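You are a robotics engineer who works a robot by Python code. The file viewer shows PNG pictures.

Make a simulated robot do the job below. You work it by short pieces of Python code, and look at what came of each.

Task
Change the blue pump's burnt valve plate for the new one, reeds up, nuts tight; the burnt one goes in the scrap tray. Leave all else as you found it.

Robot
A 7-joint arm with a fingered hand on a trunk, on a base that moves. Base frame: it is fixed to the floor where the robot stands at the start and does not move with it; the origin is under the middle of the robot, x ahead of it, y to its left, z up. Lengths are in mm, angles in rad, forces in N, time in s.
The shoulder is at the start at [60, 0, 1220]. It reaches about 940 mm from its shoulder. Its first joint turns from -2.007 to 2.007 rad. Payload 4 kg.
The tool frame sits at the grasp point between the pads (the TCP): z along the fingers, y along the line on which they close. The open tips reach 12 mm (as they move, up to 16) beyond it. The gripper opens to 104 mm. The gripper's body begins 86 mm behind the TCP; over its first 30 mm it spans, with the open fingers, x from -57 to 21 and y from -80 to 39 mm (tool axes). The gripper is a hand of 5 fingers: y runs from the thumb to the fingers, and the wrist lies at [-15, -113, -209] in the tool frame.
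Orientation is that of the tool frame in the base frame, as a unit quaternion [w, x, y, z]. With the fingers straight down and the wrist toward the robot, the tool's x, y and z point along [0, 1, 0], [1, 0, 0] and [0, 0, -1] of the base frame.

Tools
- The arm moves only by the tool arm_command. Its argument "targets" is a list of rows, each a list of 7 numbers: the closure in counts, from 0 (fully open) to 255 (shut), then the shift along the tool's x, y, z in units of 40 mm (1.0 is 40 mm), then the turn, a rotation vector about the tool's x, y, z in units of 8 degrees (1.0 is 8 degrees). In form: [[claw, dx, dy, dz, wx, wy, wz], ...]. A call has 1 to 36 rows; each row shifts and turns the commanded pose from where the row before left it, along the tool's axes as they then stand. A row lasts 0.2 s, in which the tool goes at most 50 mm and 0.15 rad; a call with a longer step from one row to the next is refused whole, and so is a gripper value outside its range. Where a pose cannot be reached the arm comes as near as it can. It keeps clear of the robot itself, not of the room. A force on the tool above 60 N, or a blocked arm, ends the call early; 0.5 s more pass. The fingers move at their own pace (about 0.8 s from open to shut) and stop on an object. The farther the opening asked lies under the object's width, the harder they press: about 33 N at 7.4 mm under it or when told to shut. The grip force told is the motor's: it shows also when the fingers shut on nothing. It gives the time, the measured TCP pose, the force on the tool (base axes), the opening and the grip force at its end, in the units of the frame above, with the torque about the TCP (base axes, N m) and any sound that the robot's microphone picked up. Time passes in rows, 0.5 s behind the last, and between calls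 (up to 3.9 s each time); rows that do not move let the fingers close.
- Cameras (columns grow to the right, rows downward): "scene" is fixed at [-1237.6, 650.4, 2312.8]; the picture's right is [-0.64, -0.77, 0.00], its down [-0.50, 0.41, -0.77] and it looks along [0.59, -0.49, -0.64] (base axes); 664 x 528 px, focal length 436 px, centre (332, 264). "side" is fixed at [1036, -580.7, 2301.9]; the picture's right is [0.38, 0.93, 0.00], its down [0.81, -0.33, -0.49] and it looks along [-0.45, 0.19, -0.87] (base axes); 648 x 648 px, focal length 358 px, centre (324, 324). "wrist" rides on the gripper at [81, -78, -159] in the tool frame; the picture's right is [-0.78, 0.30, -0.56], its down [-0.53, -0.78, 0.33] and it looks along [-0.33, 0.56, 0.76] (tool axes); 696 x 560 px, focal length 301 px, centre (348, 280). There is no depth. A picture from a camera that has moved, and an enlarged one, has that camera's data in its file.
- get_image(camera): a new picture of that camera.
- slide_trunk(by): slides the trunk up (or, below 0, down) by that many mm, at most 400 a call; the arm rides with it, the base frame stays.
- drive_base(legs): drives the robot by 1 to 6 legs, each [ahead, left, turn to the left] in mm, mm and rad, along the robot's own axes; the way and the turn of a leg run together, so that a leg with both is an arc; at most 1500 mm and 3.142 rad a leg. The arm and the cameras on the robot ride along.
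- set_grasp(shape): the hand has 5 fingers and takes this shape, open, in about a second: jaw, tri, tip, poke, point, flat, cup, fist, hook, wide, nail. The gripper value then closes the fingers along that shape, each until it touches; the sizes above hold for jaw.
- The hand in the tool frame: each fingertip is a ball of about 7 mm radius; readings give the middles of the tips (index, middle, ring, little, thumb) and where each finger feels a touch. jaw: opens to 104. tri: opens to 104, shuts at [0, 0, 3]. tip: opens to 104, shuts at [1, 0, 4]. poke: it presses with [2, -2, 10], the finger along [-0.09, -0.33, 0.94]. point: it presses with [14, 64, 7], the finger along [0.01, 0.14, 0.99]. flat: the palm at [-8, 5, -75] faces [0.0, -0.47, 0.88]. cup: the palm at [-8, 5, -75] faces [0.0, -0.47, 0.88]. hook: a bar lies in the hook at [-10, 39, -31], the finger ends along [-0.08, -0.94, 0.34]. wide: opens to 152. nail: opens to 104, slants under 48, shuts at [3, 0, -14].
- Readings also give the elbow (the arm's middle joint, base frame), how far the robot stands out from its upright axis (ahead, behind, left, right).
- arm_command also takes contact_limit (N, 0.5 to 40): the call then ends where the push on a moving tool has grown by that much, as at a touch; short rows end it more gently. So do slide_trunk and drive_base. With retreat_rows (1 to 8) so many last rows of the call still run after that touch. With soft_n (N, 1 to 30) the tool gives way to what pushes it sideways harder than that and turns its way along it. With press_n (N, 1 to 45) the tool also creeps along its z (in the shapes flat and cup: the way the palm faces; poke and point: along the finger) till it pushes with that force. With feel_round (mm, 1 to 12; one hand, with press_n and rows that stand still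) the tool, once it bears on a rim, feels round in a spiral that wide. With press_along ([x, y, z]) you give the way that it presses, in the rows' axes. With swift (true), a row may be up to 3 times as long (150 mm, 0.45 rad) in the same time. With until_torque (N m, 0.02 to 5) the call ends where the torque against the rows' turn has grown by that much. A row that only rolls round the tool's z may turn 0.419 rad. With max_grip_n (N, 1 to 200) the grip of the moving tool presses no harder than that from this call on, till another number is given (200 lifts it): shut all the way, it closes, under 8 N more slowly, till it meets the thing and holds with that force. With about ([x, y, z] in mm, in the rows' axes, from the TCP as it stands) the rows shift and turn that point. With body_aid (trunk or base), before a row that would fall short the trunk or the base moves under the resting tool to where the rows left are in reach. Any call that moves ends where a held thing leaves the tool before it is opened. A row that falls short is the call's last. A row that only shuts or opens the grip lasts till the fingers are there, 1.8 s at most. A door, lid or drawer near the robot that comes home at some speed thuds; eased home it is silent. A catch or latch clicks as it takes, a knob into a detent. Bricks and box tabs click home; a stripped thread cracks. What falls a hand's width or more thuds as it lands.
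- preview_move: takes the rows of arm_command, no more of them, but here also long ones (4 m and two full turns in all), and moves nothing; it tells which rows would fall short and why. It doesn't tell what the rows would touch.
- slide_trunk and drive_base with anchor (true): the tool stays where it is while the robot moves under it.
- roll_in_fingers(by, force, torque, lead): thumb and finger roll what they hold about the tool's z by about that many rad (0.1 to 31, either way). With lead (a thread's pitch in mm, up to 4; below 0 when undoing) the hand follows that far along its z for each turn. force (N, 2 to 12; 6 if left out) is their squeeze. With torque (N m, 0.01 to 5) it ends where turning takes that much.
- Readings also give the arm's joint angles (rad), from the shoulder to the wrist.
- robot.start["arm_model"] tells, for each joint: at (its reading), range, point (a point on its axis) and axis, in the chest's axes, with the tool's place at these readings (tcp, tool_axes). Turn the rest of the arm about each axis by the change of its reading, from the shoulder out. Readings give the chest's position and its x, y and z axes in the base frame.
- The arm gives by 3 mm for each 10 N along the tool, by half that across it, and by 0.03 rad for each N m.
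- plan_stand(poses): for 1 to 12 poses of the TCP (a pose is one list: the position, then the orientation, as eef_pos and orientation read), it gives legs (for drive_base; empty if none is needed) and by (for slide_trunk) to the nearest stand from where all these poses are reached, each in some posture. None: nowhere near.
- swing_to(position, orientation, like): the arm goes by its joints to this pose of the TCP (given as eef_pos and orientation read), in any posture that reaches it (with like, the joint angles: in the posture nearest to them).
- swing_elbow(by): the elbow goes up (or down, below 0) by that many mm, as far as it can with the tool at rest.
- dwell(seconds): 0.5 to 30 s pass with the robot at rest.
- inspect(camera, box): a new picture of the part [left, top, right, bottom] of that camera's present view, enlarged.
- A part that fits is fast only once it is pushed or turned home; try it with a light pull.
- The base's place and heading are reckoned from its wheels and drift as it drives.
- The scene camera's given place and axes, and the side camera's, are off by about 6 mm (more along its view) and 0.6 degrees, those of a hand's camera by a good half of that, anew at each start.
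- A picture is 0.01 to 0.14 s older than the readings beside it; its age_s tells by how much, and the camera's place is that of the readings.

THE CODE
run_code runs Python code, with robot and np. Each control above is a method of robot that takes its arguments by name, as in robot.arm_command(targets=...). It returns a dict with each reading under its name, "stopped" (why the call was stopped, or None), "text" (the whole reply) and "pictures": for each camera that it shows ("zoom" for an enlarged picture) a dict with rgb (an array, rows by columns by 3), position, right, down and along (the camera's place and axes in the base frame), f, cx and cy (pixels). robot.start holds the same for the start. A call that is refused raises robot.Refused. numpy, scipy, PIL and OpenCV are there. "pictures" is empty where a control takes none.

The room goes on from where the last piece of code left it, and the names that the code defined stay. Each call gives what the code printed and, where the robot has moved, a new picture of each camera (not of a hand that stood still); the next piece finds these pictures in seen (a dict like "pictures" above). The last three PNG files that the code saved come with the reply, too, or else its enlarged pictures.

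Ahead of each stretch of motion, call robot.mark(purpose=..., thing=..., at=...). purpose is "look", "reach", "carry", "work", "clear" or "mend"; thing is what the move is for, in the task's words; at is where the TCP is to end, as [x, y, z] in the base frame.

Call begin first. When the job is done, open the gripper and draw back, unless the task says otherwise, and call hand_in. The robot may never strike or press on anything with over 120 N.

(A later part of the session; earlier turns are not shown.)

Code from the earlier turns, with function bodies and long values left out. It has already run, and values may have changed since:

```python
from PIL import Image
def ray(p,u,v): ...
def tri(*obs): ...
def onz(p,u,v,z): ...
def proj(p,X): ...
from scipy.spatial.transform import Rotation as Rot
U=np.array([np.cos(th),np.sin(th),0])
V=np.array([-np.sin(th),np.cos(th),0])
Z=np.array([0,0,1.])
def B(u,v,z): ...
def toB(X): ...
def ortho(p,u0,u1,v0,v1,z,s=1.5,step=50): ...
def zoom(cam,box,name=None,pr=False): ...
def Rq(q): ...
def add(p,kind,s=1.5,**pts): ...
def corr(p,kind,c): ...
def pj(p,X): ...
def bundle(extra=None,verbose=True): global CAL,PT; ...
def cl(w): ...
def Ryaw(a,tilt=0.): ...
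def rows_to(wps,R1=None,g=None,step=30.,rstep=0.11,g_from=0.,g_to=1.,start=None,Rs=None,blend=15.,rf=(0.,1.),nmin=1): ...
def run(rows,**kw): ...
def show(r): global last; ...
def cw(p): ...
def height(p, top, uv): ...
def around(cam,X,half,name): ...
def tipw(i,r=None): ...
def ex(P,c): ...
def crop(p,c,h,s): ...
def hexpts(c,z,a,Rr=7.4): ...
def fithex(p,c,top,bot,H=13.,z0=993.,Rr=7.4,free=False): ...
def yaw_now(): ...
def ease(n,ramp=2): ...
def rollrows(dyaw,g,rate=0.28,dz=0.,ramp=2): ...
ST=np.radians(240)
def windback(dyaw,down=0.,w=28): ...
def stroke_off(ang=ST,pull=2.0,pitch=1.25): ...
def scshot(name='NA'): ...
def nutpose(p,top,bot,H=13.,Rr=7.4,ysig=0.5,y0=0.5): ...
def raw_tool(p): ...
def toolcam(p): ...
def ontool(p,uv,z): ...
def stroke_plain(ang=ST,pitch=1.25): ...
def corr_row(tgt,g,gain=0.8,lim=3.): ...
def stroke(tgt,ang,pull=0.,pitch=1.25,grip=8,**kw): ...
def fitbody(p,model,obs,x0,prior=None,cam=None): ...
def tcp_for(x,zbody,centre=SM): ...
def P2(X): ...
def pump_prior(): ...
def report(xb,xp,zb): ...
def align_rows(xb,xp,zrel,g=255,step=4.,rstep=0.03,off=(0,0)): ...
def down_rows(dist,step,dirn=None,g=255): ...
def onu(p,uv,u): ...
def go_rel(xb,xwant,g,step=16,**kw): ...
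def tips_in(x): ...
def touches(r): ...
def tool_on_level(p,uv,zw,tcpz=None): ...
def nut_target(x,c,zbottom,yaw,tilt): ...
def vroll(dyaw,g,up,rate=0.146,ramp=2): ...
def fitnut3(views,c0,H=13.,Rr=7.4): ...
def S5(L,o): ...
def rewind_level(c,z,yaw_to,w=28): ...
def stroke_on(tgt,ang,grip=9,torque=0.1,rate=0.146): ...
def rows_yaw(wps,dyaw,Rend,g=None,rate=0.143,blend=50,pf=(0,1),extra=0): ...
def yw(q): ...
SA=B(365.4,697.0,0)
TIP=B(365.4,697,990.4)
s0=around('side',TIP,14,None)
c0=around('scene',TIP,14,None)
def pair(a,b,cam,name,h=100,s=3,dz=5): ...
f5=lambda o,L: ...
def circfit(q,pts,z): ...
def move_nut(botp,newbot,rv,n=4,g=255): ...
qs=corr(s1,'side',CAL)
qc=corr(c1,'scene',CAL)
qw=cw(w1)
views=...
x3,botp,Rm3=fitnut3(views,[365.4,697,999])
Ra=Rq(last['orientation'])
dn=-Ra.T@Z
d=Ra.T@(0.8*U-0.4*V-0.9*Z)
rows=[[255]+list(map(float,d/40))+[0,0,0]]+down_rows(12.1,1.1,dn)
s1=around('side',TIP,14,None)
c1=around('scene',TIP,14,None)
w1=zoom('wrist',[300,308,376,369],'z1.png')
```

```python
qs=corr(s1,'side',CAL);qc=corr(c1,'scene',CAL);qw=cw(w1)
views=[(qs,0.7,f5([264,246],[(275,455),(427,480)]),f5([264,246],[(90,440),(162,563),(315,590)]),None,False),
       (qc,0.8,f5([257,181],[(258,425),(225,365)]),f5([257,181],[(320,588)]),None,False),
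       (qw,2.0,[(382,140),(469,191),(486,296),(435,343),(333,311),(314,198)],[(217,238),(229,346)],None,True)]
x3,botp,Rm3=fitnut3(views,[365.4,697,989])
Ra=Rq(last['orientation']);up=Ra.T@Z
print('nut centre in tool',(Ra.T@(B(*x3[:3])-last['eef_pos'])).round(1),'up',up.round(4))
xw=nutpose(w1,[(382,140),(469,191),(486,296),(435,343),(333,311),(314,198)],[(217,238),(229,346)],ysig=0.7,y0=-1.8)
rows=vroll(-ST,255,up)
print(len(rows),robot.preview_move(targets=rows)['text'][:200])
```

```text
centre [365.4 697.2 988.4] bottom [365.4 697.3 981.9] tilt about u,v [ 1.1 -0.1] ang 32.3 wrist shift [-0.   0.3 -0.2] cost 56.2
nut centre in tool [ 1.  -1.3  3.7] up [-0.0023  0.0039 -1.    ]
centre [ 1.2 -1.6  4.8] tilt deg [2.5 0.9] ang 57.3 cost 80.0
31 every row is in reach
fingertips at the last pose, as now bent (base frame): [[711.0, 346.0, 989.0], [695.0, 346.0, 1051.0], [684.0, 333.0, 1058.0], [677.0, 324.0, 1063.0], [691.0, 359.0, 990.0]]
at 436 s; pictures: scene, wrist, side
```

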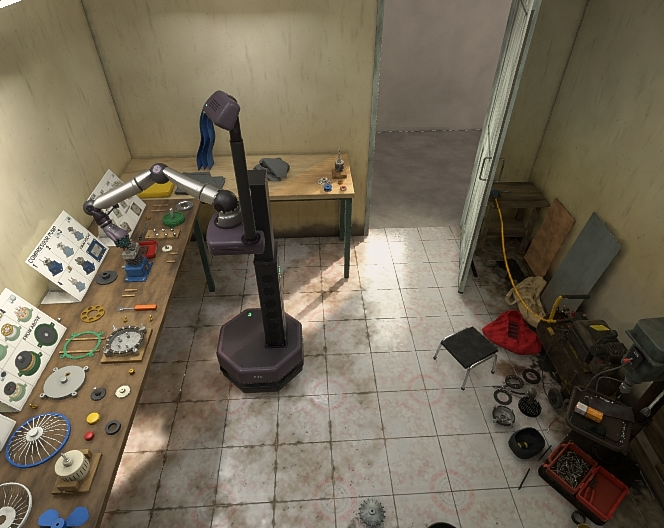

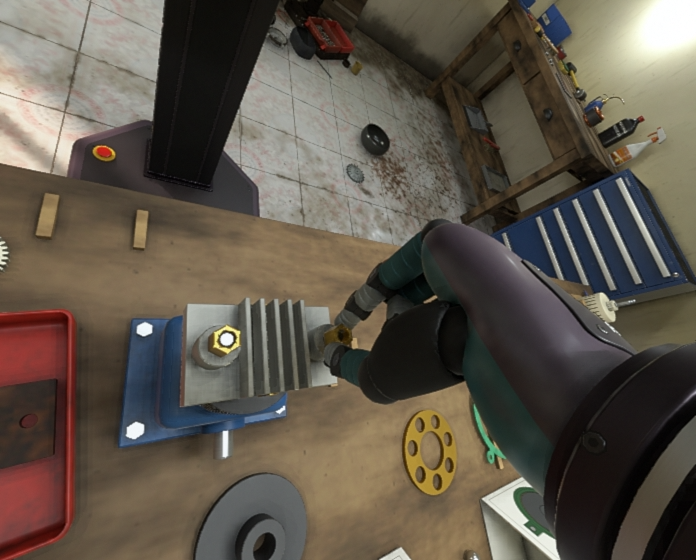

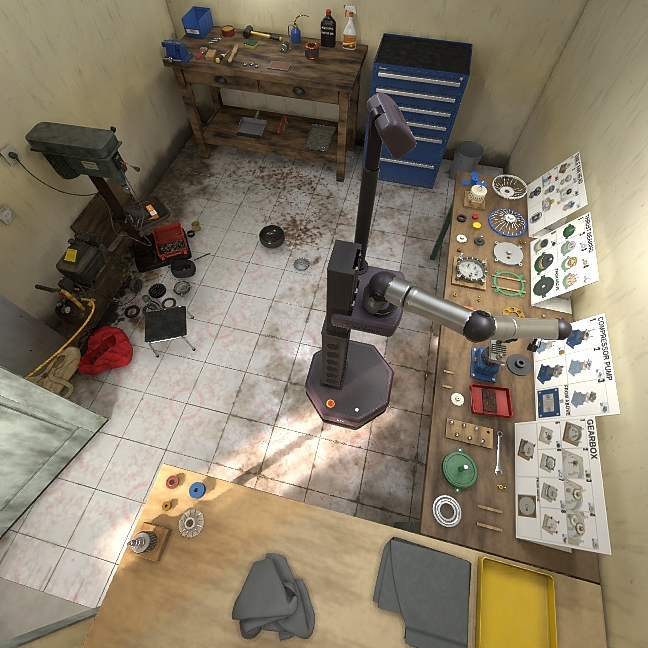

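```python
robot.mark(purpose='work',thing='nut on the left stud',at=[float(v) for v in SA+Z*989])
r=run(rows,about=[1.1,-1.5,4.6],press_n=2,press_along=list(map(float,-up)),until_torque=0.12)
print(r['text'].split('joint angles')[1][:60])
w1=zoom('wrist',[300,308,376,369],'z1.png')
s1=around('side',TIP,14,None);c1=around('scene',TIP,14,None)
pair(s0,s1,'side','z2.png',70,5);pair(c0,c1,'scene','z3.png',70,5)
```

```text
t 442.8 stopped None | uvz [367.2 696.4 991. ] rot(uvz deg) [  0.84  -0.13 -90.2 ] | F [ 2.4 -1.2  3.7] T [0.02, -0.03, 0.0] | w 7.5 g 8.6
    fingertips: [[1.8, 10.7, 4.6], [-7.6, -2.5, -58.2], [-25.4, -4.8, -65.2], [-37.1, -5.2, -69.3], [0.6, -13.0, 1.3]]
    touch: [[0.4, 5.8, 5.1], -, -, -, [0.0, -7.1, 2.3]]
    joints allow a turn about the tool's z of: [1.745, -5.061]
: [-0.986, 1.438, -1.363, 1.478, 0.778, 1.129, 1.311]
elbow:
side crop origin [264. 246.] tip at [304.8 392.9] (648, 648, 3)
side crop origin [264. 246.] tip at [304.8 392.9] (648, 648, 3)
scene crop origin [257. 181.] tip at [375.4 415. ] (528, 664, 3)
scene crop origin [257. 181.] tip at [375.4 415. ] (528, 664, 3)
at 443 s; pictures: scene, wrist, side, z1.png, z2.png, z3.png
```

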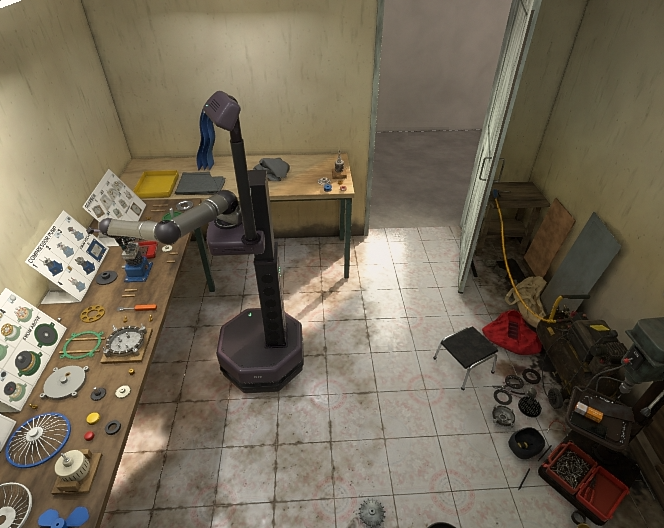

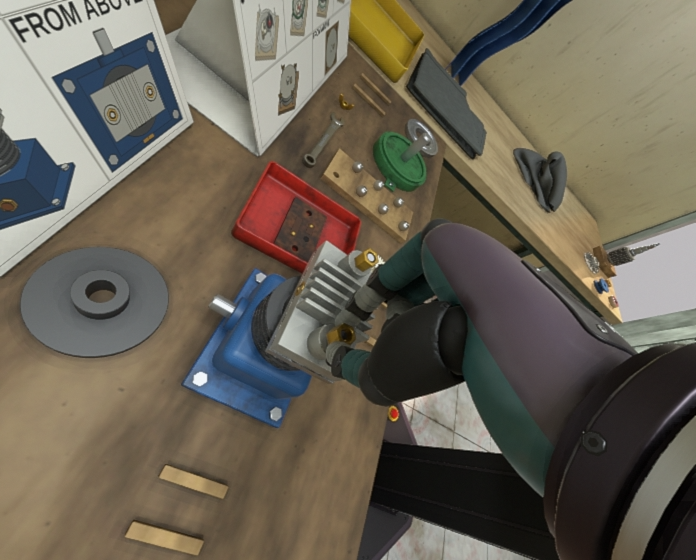

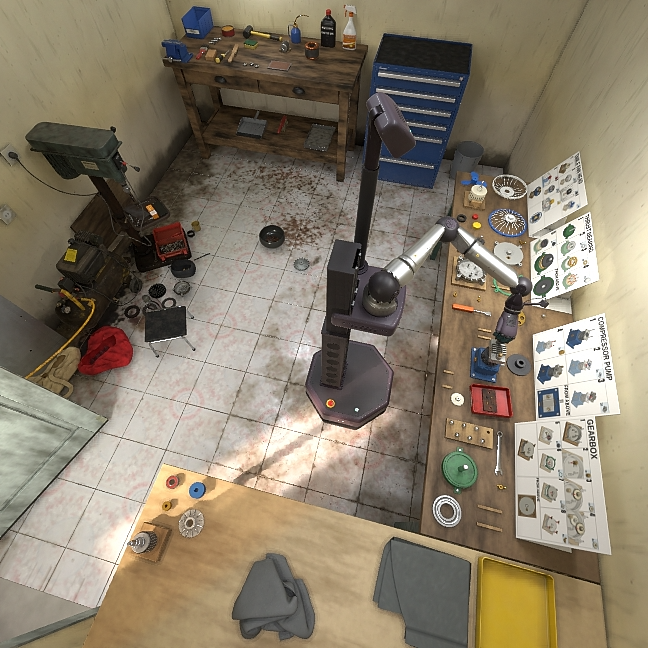

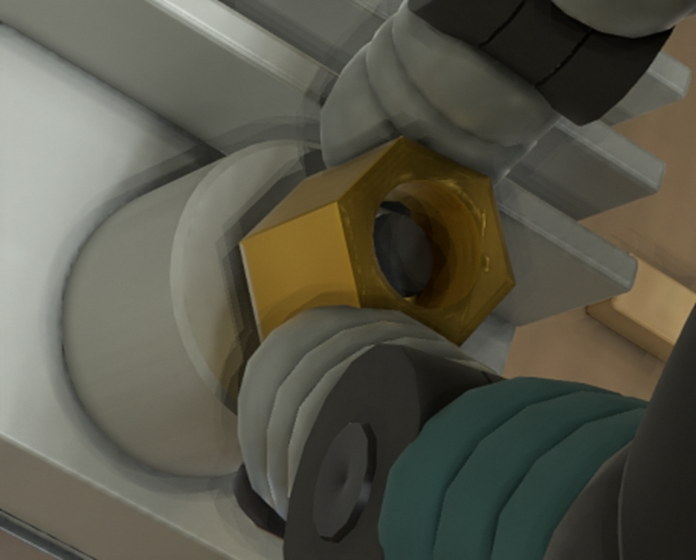

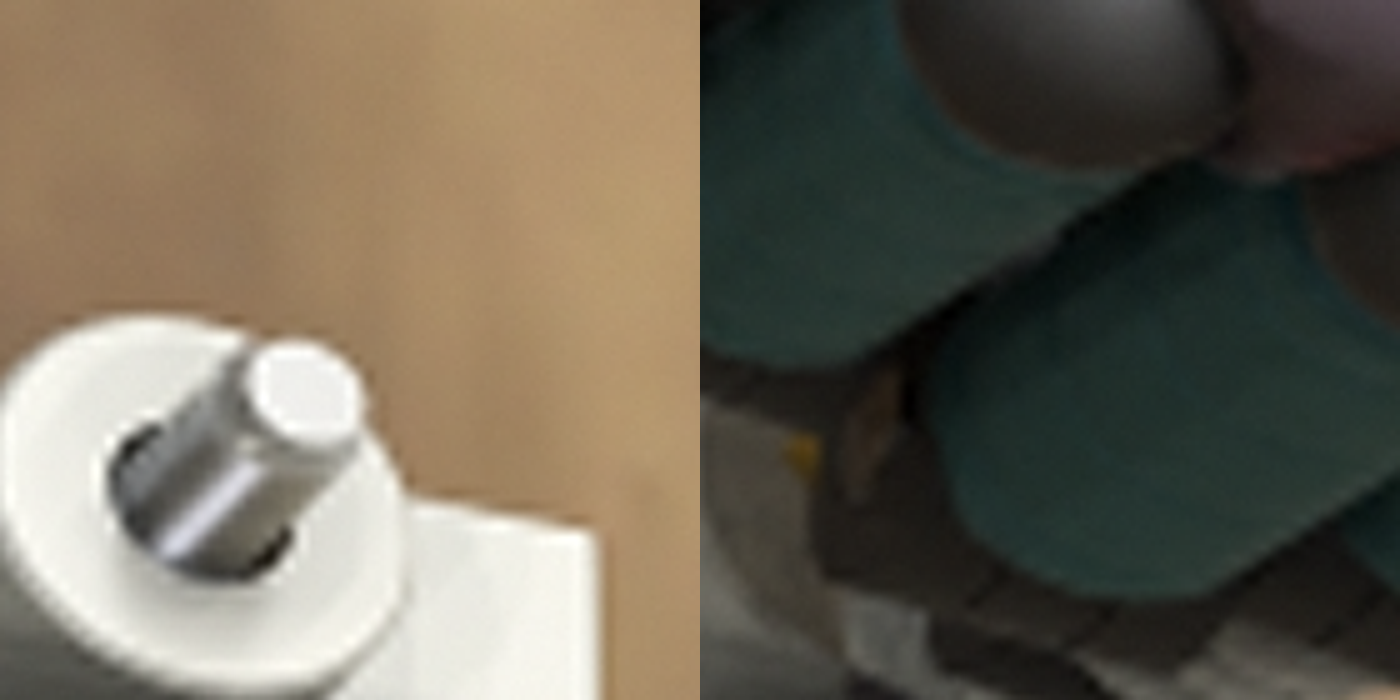

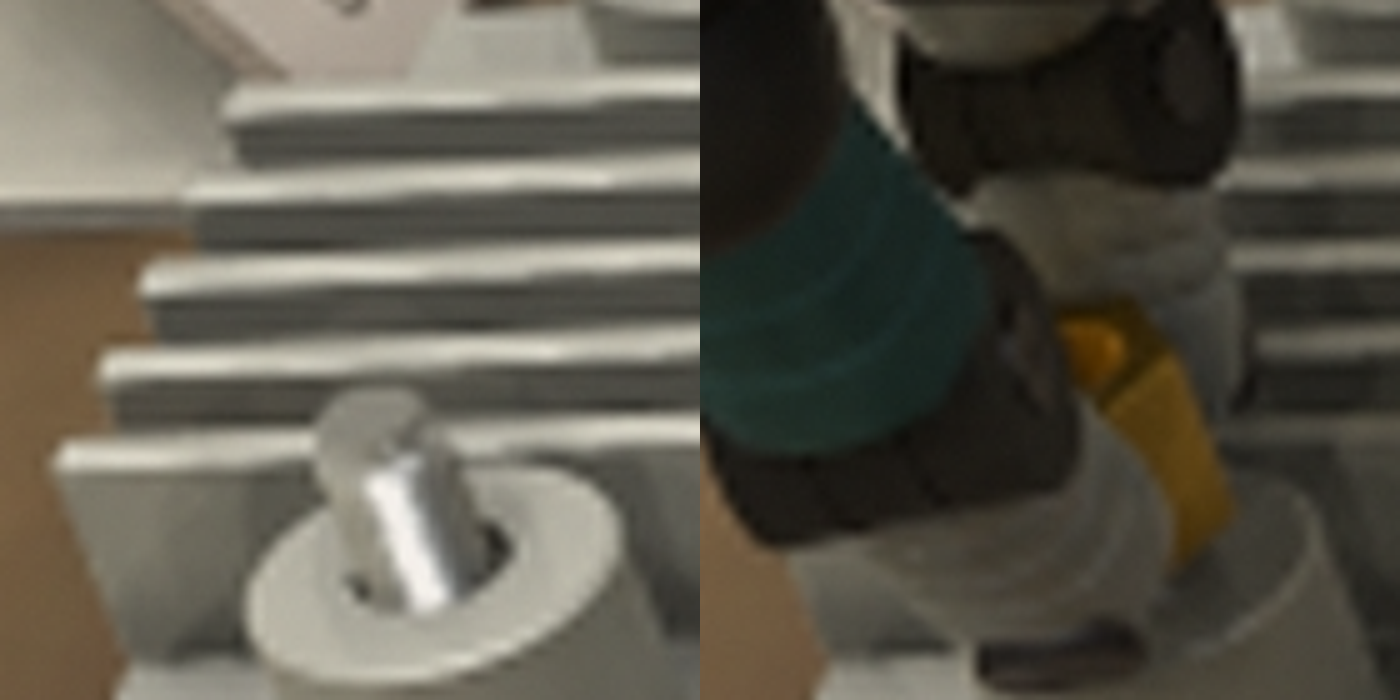

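```python
r=rewind_level(SA,991.6,np.radians(150-3))
print(r['text'].split('joint angles')[1][:60])
w1=zoom('wrist',[300,308,376,369],'z1.png')
s1=around('side',TIP,14,None);c1=around('scene',TIP,14,None)
pair(s0,s1,'side','z2.png',70,5);pair(c0,c1,'scene','z3.png',70,5)
```

```text
t 449.3 stopped None | uvz [364.8 696.4 988.3] rot(uvz deg) [  0.35   0.92 147.09] | F [ 0.4 -1.4 -0.6] T [-0.01, -0.02, 0.01] | w 27.6 g 0.1
    fingertips: [[-0.2, 20.9, 4.1], [-9.4, -3.9, -47.9], [-25.4, -6.9, -54.6], [-34.8, -8.9, -61.7], [0.0, -21.6, 3.1]]
    joints allow a turn about the tool's z of: [5.934, -1.047]
: [0.412, 1.3, 0.904, 0.955, -0.428, 1.663, -2.304]
elbow: [
side crop origin [264. 246.] tip at [304.8 392.9] (648, 648, 3)
side crop origin [264. 246.] tip at [304.8 392.9] (648, 648, 3)
scene crop origin [257. 181.] tip at [375.4 415. ] (528, 664, 3)
scene crop origin [257. 181.] tip at [375.4 415. ] (528, 664, 3)
at 449 s; pictures: scene, wrist, side, z1.png, z2.png, z3.png
```

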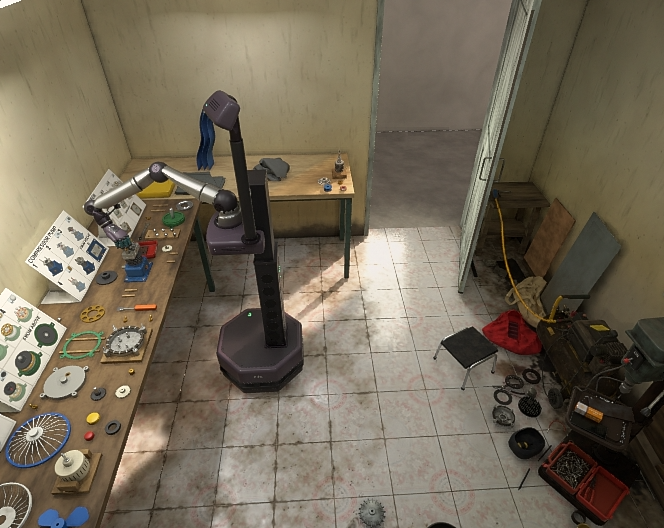

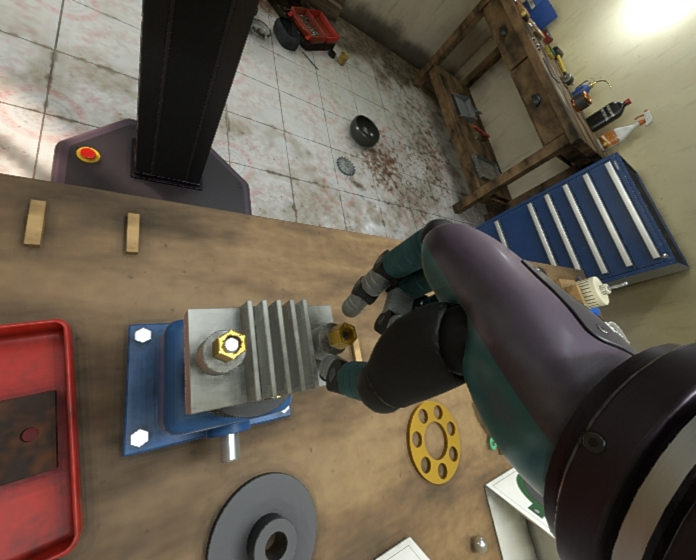

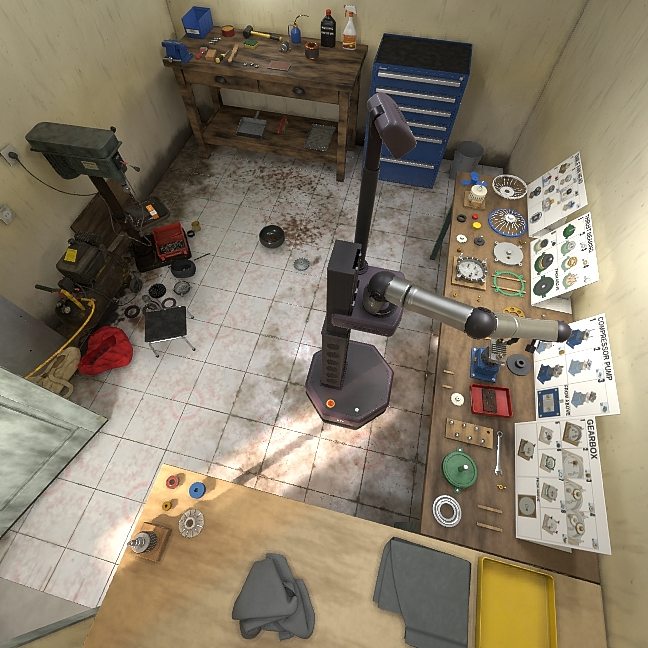

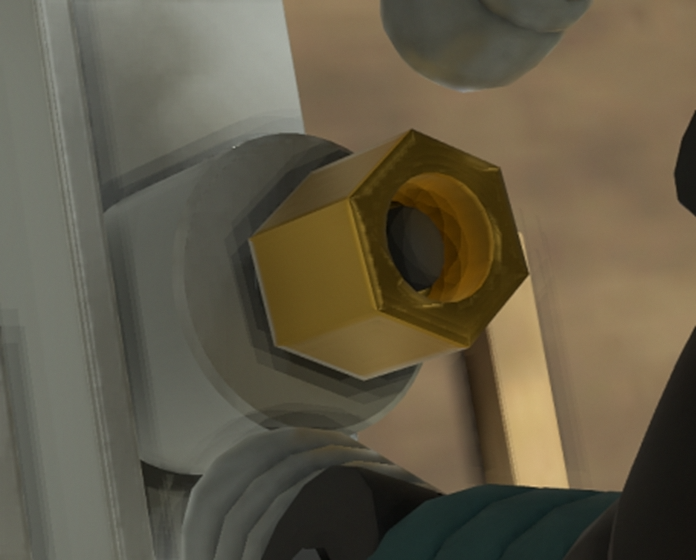

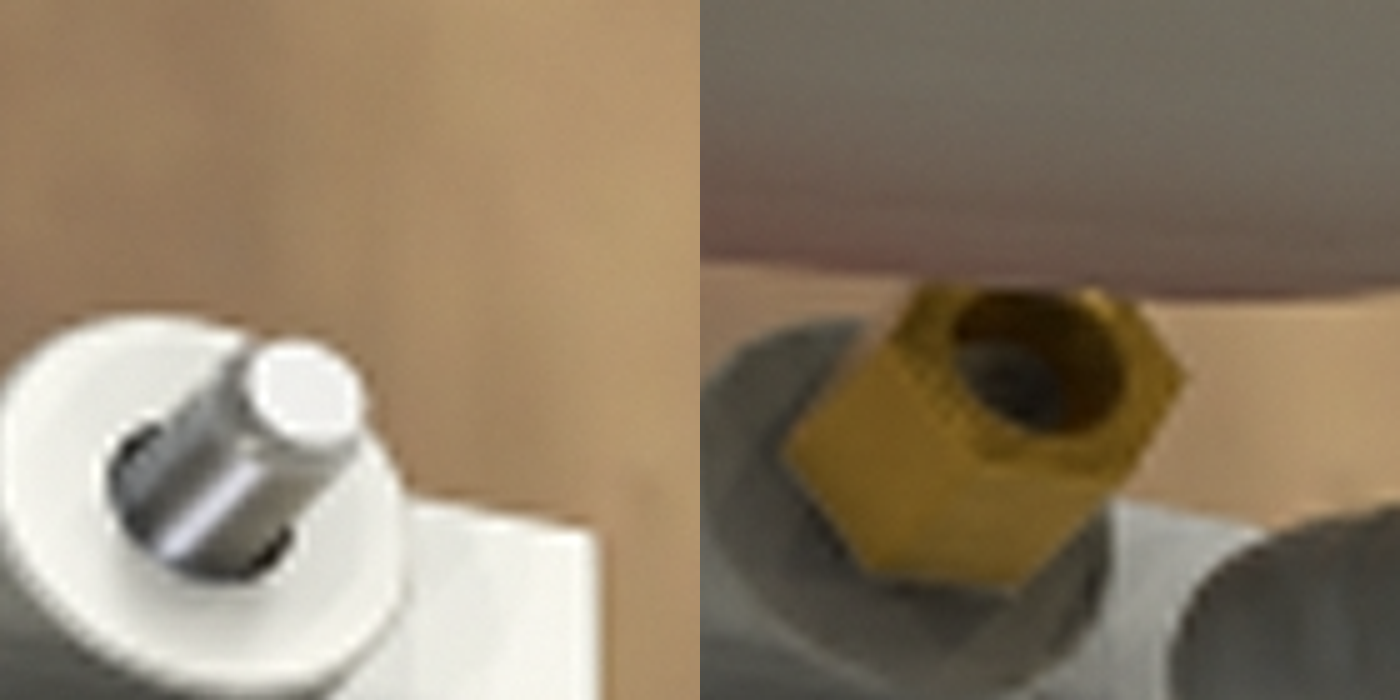

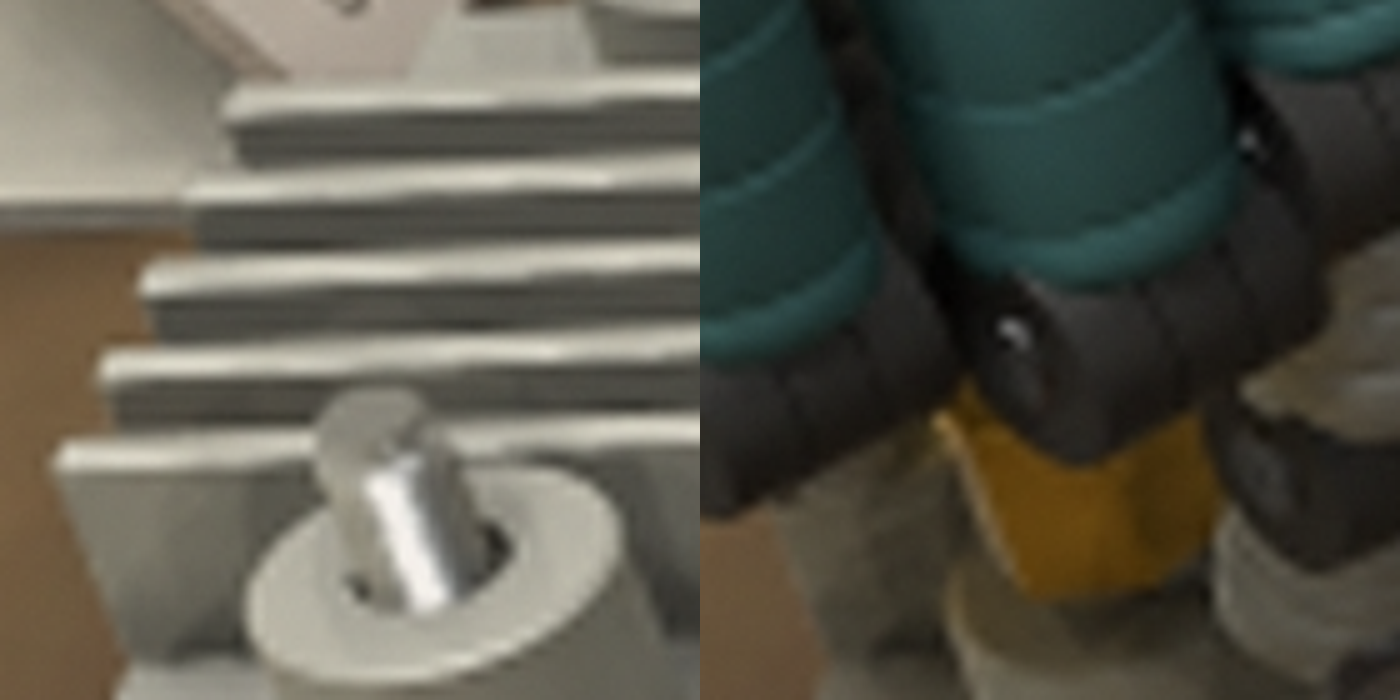

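```python
qs=corr(s1,'side',CAL);qw=cw(w1)
topw=[(412,129),(500,167),(529,274),(469,348),(378,310),(349,197)];botw=[(249,238),(274,346),(363,379)]
views=[(qs,0.7,f5([264,246],[(183,345),(268,470),(420,487),(488,378)]),f5([264,246],[(82,455),(168,578),(318,594)]),np.array([264,246])+np.array([338,362])/5,False),
       (qw,2.0,topw,botw,None,True)]
x3,botp,Rm3=fitnut3(views,[365.4,697,988])
print(fithex(qs,PT['NA'],views[0][2],views[0][3],z0=994))
xw=nutpose(w1,topw,botw,ysig=3,y0=0)
Ra=Rq(last['orientation']);print('nut centre in tool',(Ra.T@(B(*x3[:3])-last['eef_pos'])).round(1))
```

```text
Traceback (most recent call last):
  File "code121", line 5, in <module>
    x3,botp,Rm3=fitnut3(views,[365.4,697,988])
                ~~~~~~~^^^^^^^^^^^^^^^^^^^^^^^
  File "code91", line 14, in fitnut3
    s=least_squares(res,[*c0,0,0,a0,0,0,0])
  File "code91", line 12, in res
    if cen: r+=list((pj(q,c+sh+Rm@(Z*H/2))-cen)/sg)
       ^^^
ValueError: The truth value of an array with more than one element is ambiguous. Use a.any() or a.all()
at 449 s; pictures: none, as the robot has not moved
```

```python
views[0]=views[0][:4]+(tuple(views[0][4]),False)
x3,botp,Rm3=fitnut3(views,[365.4,697,988])
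print(fithex(qs,toB(PT['NA']),views[0][2],views[0][3],z0=994), fithex(qs,PT['NA'],views[0][2],views[0][3],z0=994))
xw=nutpose(w1,topw,botw,ysig=3,y0=0)
Ra=Rq(last['orientation']);print('nut centre in tool',(Ra.T@(B(*x3[:3])-last['eef_pos'])).round(1))
```

```text
centre [366.1 696.7 988.6] bottom [366.  696.7 982.1] tilt about u,v [0.6 0.6] ang 35.2 wrist shift [-0.4  0.5  0.4] cost 8.5
(np.float64(386.17), np.float64(3.5), array([0., 0.]), np.float64(1098026.0)) (np.float64(993.92), np.float64(36.1), array([0., 0.]), np.float64(4.8))
centre [ 1.1 -1.8 -0. ] tilt deg [ 0.4 -0. ] ang 51.5 cost 1.8
nut centre in tool [ 0.9 -0.9 -0.3]
at 449 s; pictures: none, as the robot has not moved
```

```python
def stroke2(d,dyaw,ang,grip=10,torque=0.1,rate=0.146):
    first=[[cl(22)]+list(map(float,np.array(d)/40))+[0,0,float(-dyaw/np.radians(8))]]
    rows=first+[[255,0,0,0,0,0,0]]+rollrows(-ang,255,rate=rate,dz=-1.4*ang/2/np.pi)
    print(len(rows),np.round(rows[5],3))
    return rows
rows=stroke2([0.5,-0.9,-3.2],np.radians(8),ST)
print(robot.preview_move(targets=rows)['text'][:60])
r=run(rows,max_grip_n=10,until_torque=0.1)
wa=zoom('wrist',[300,308,376,369],'z2.png')
```

```text
33 [2.550e+02 0.000e+00 0.000e+00 1.000e-03 0.000e+00 0.000e+00 1.034e+00]
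every row is in reach
fingertips at the last pose, as now be
t 457.8 stopped None | uvz [364.3 695.6 992.1] rot(uvz deg) [ -0.44  -0.27 -84.61] | F [ 0.9 -1.3 -0.5] T [0.0, 0.02, -0.02] | w 10.0 g 10.5
    fingertips: [[0.9, 12.4, 4.0], [-7.3, -2.0, -58.0], [-25.3, -3.9, -65.6], [-36.9, -5.8, -71.2], [0.3, -11.1, 2.4]]
    touch: [[0.8, 8.1, 3.5], -, -, -, [1.4, -5.6, 3.2]]
    joints allow a turn about the tool's z of: [1.92, -5.061]
at 458 s; pictures: scene, wrist, side, z2.png
```

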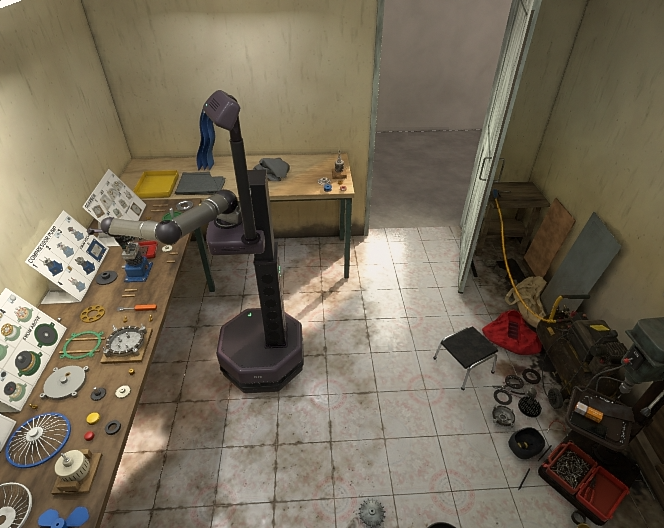

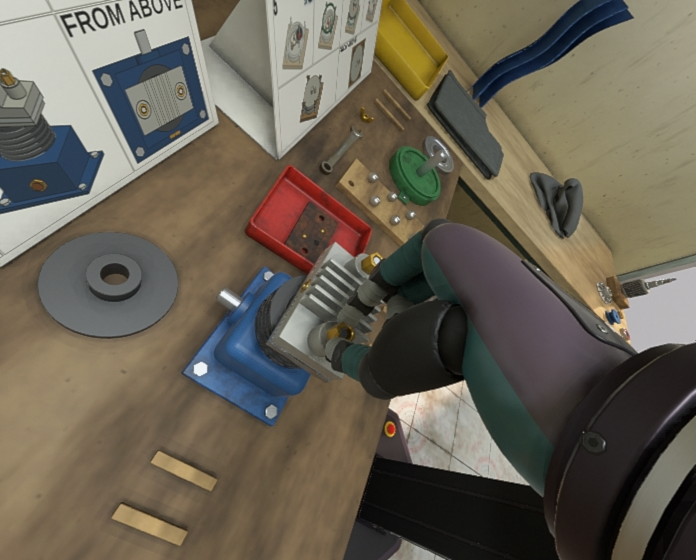

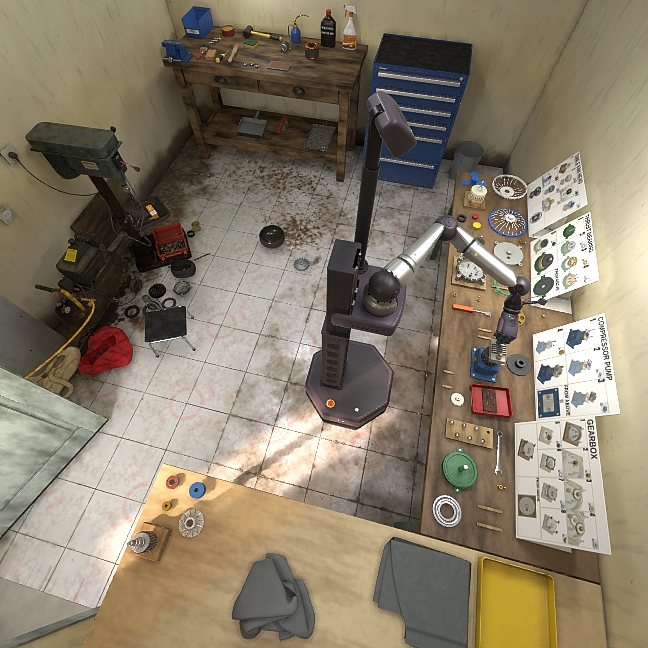

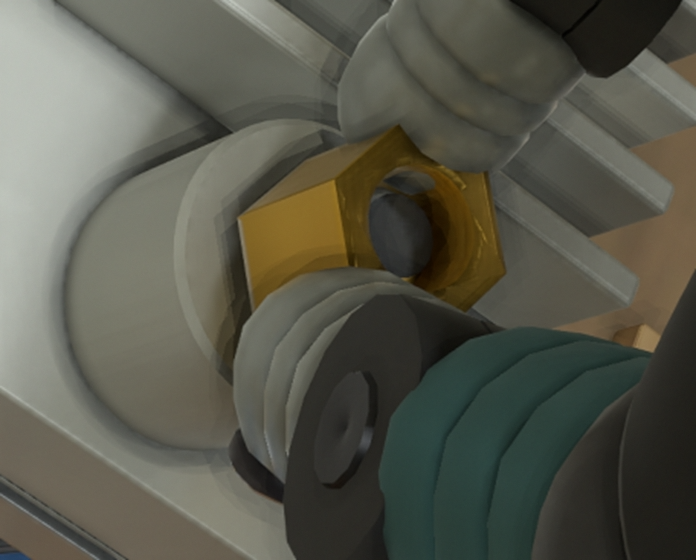

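```python
r=windback(ST,0)
w1=zoom('wrist',[300,308,376,369],'z1.png')
s1=around('side',TIP,14,None);c1=around('scene',TIP,14,None)
pair(s0,s1,'side','z2.png',70,5);pair(c0,c1,'scene','z3.png',70,5)
```

```text
t 463.2 stopped None | uvz [367.9 696.9 992.2] rot(uvz deg) [  0.26   0.75 154.97] | F [ 0.1 -0.3  0.1] T [-0.03, 0.01, 0.01] | w 29.2 g 0.1
    fingertips: [[-0.3, 22.0, 3.8], [-9.3, -4.0, -46.2], [-25.2, -7.5, -55.3], [-35.5, -8.3, -62.3], [-0.1, -21.8, 2.6]]
    joints allow a turn about the tool's z of: [6.109, -0.873]
side crop origin [264. 246.] tip at [304.8 392.9] (648, 648, 3)
side crop origin [264. 246.] tip at [304.8 392.9] (648, 648, 3)
scene crop origin [257. 181.] tip at [375.4 415. ] (528, 664, 3)
scene crop origin [257. 181.] tip at [375.4 415. ] (528, 664, 3)
at 463 s; pictures: scene, wrist, side, z1.png, z2.png, z3.png
```

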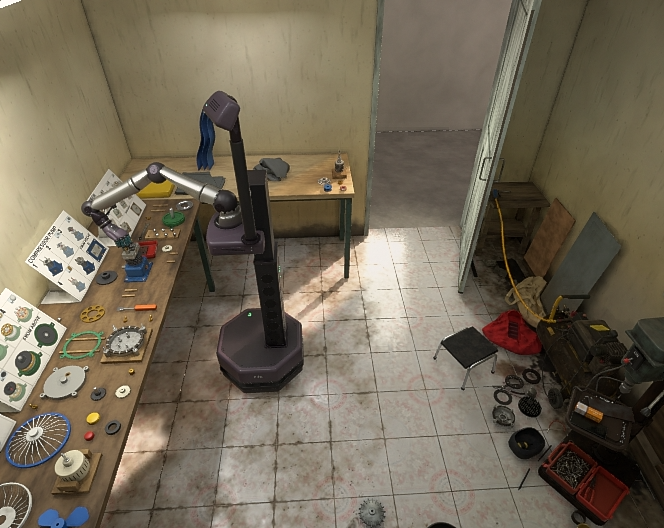

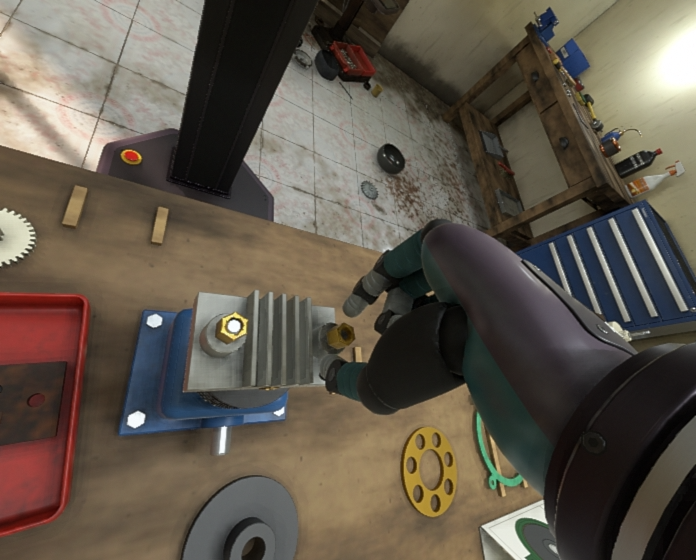

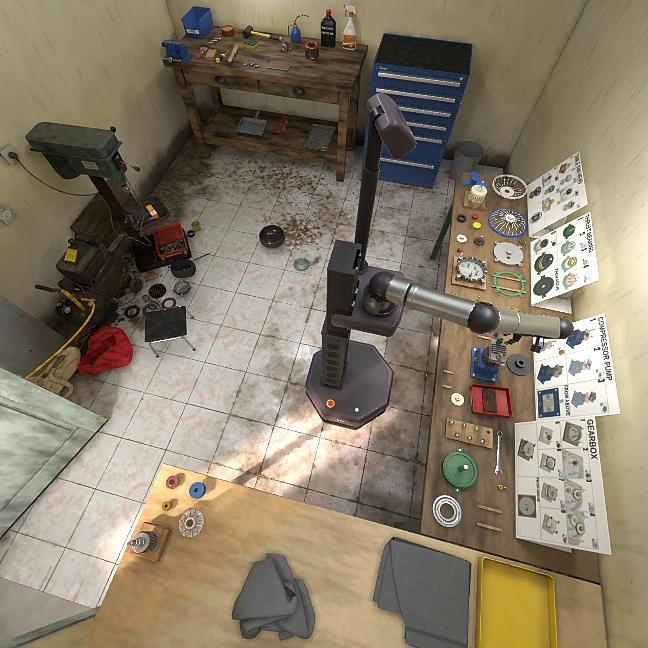

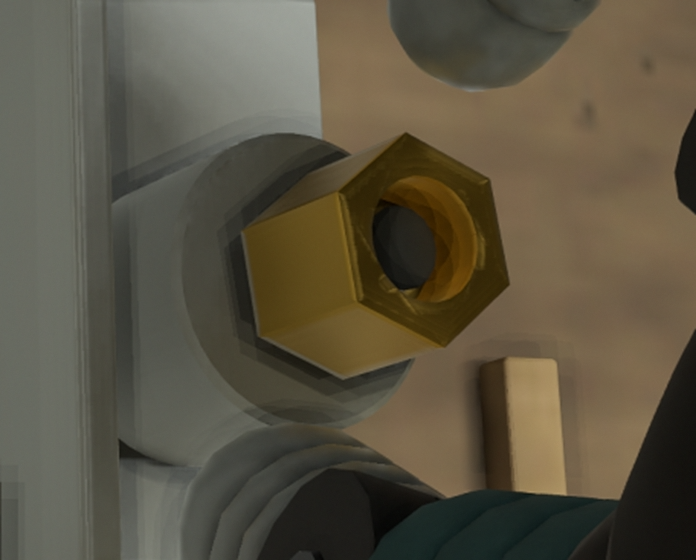

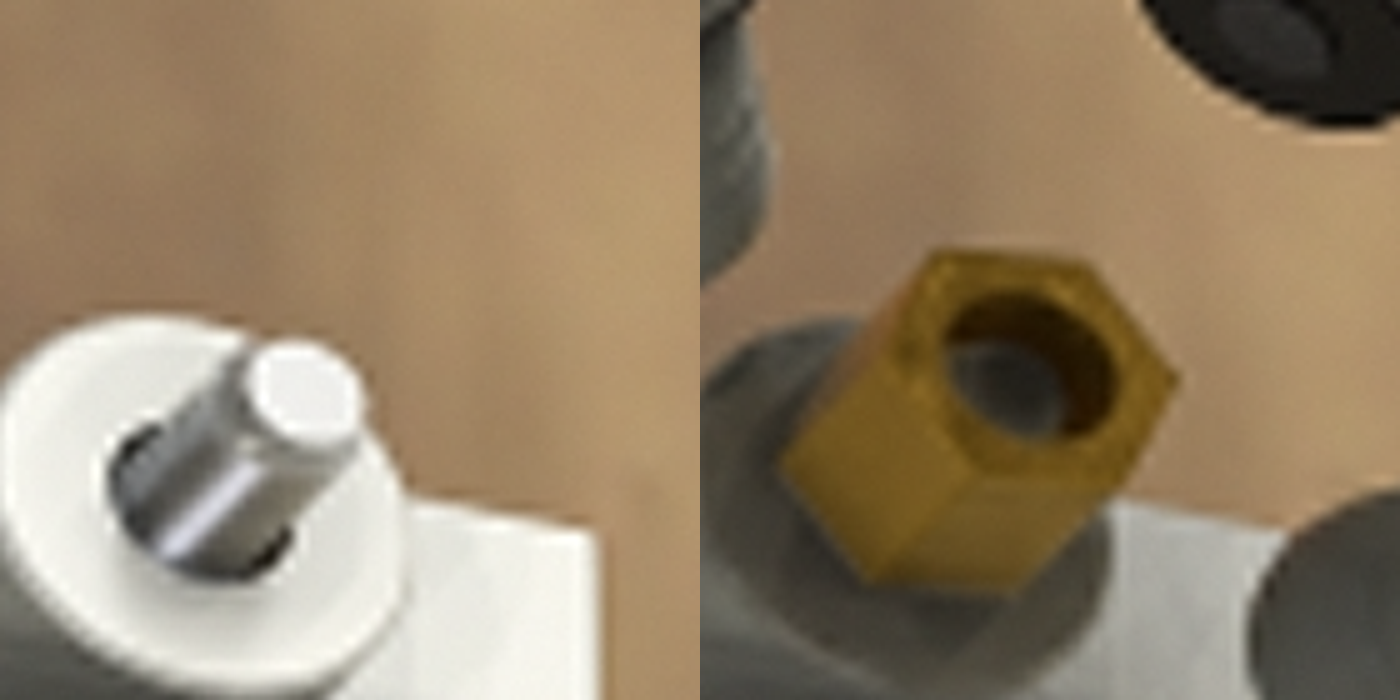

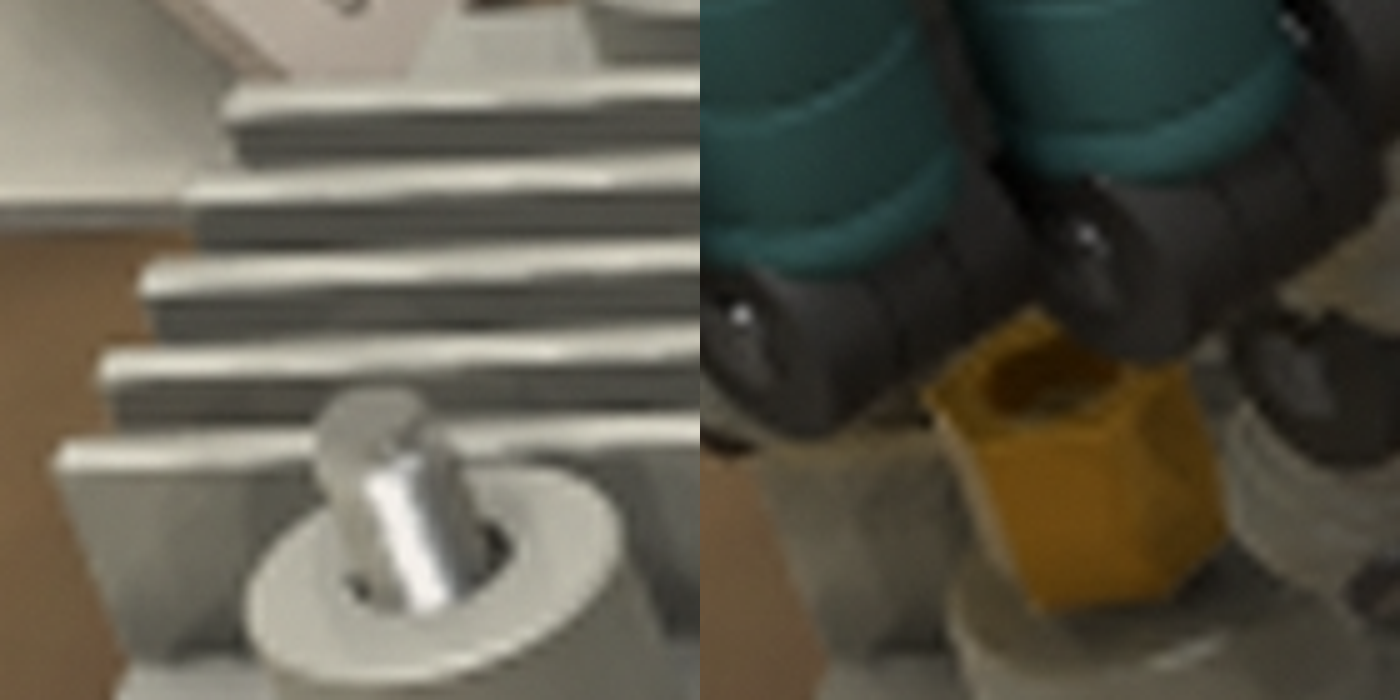

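```python
qs=corr(s1,'side',CAL);qc=corr(c1,'scene',CAL);qw=cw(w1)
topw=[(407,133),(490,178),(510,284),(444,347),(359,301),(341,192)];botw=[(242,231),(258,337),(343,379)]
views=[(qs,0.7,f5([264,246],[(183,358),(275,480),(420,487),(482,378),(388,260),(233,247)]),f5([264,246],[(78,465),(172,583),(320,594)]),(264+331/5,246+366/5),False),
       (qc,0.8,f5([257,181],[(222,393),(272,445),(415,420),(487,360),(330,308)]),f5([257,181],[(338,612),(470,597),(530,535)]),None,False),
       (qw,2.0,topw,botw,None,True)]
x3,botp,Rm3=fitnut3(views,[365.4,697,988])
print(fithex(qs,PT['NA'],views[0][2],views[0][3],z0=994),fithex(qc,PT['NA'],views[1][2],views[1][3],z0=994))
xw=nutpose(w1,topw,botw,ysig=3,y0=0)
```

```text
centre [365.4 697.1 987.1] bottom [365.4 697.2 980.6] tilt about u,v [1.1 0.6] ang 37.6 wrist shift [ 0.4 -0.2 -0.4] cost 46.1
(np.float64(993.49), np.float64(39.0), array([0., 0.]), np.float64(5.4)) (np.float64(993.68), np.float64(35.5), array([0., 0.]), np.float64(23.3))
centre [-0.6  0.2  5.3] tilt deg [0.6 0.3] ang 56.9 cost 2.0
at 463 s; pictures: none, as the robot has not moved
```

```python
r=run(stroke2([-0.3,0.0,1.2],np.radians(2.5),ST),max_grip_n=10,until_torque=0.1)
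wa=zoom('wrist',[300,308,376,369],'z3.png')
if r['stopped'] is None:
    r=windback(ST,0)
    w1=zoom('wrist',[300,308,376,369],'z1.png')
    s1=around('side',TIP,14,None);c1=around('scene',TIP,14,None)
    pair(s1,s1,'side','z2.png',70,5)
    Image.fromarray(np.hstack([crop(s1,[334,316],70,5),crop(c1,[327,251],70,5)])).save('z2.png')
```

```text
33 [2.550e+02 0.000e+00 0.000e+00 1.000e-03 0.000e+00 0.000e+00 1.034e+00]
t 471.4 stopped None | uvz [365.8 697.5 993. ] rot(uvz deg) [ -0.87  -0.15 -82.51] | F [-1.  -1.6 -1.1] T [-0.03, 0.01, 0.0] | w 8.6 g 10.0
    fingertips: [[0.8, 11.0, 3.4], [-7.9, -1.7, -58.1], [-25.1, -4.0, -64.7], [-36.6, -5.4, -70.6], [-0.2, -10.7, 2.8]]
    touch: [[-0.2, 7.1, 4.5], -, -, -, [0.6, -6.1, 2.9]]
    joints allow a turn about the tool's z of: [1.92, -0.873]
t 477.8 stopped None | uvz [366.2 697.3 991.6] rot(uvz deg) [-5.0000e-02  6.6000e-01  1.5749e+02] | F [-0.1  0.7 -0.3] T [0.05, -0.01, 0.0] | w 27.6 g 0.0
    fingertips: [[0.2, 20.9, 4.2], [-8.8, -4.3, -46.8], [-24.9, -7.8, -55.3], [-36.4, -8.7, -62.0], [-0.4, -22.4, 2.8]]
    joints allow a turn about the tool's z of: [2.967, -0.698]
side crop origin [264. 246.] tip at [304.8 392.9] (648, 648, 3)
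side crop origin [264. 246.] tip at [304.8 392.9] (648, 648, 3)
at 478 s; pictures: scene, wrist, side, z3.png, z1.png, z2.png
```

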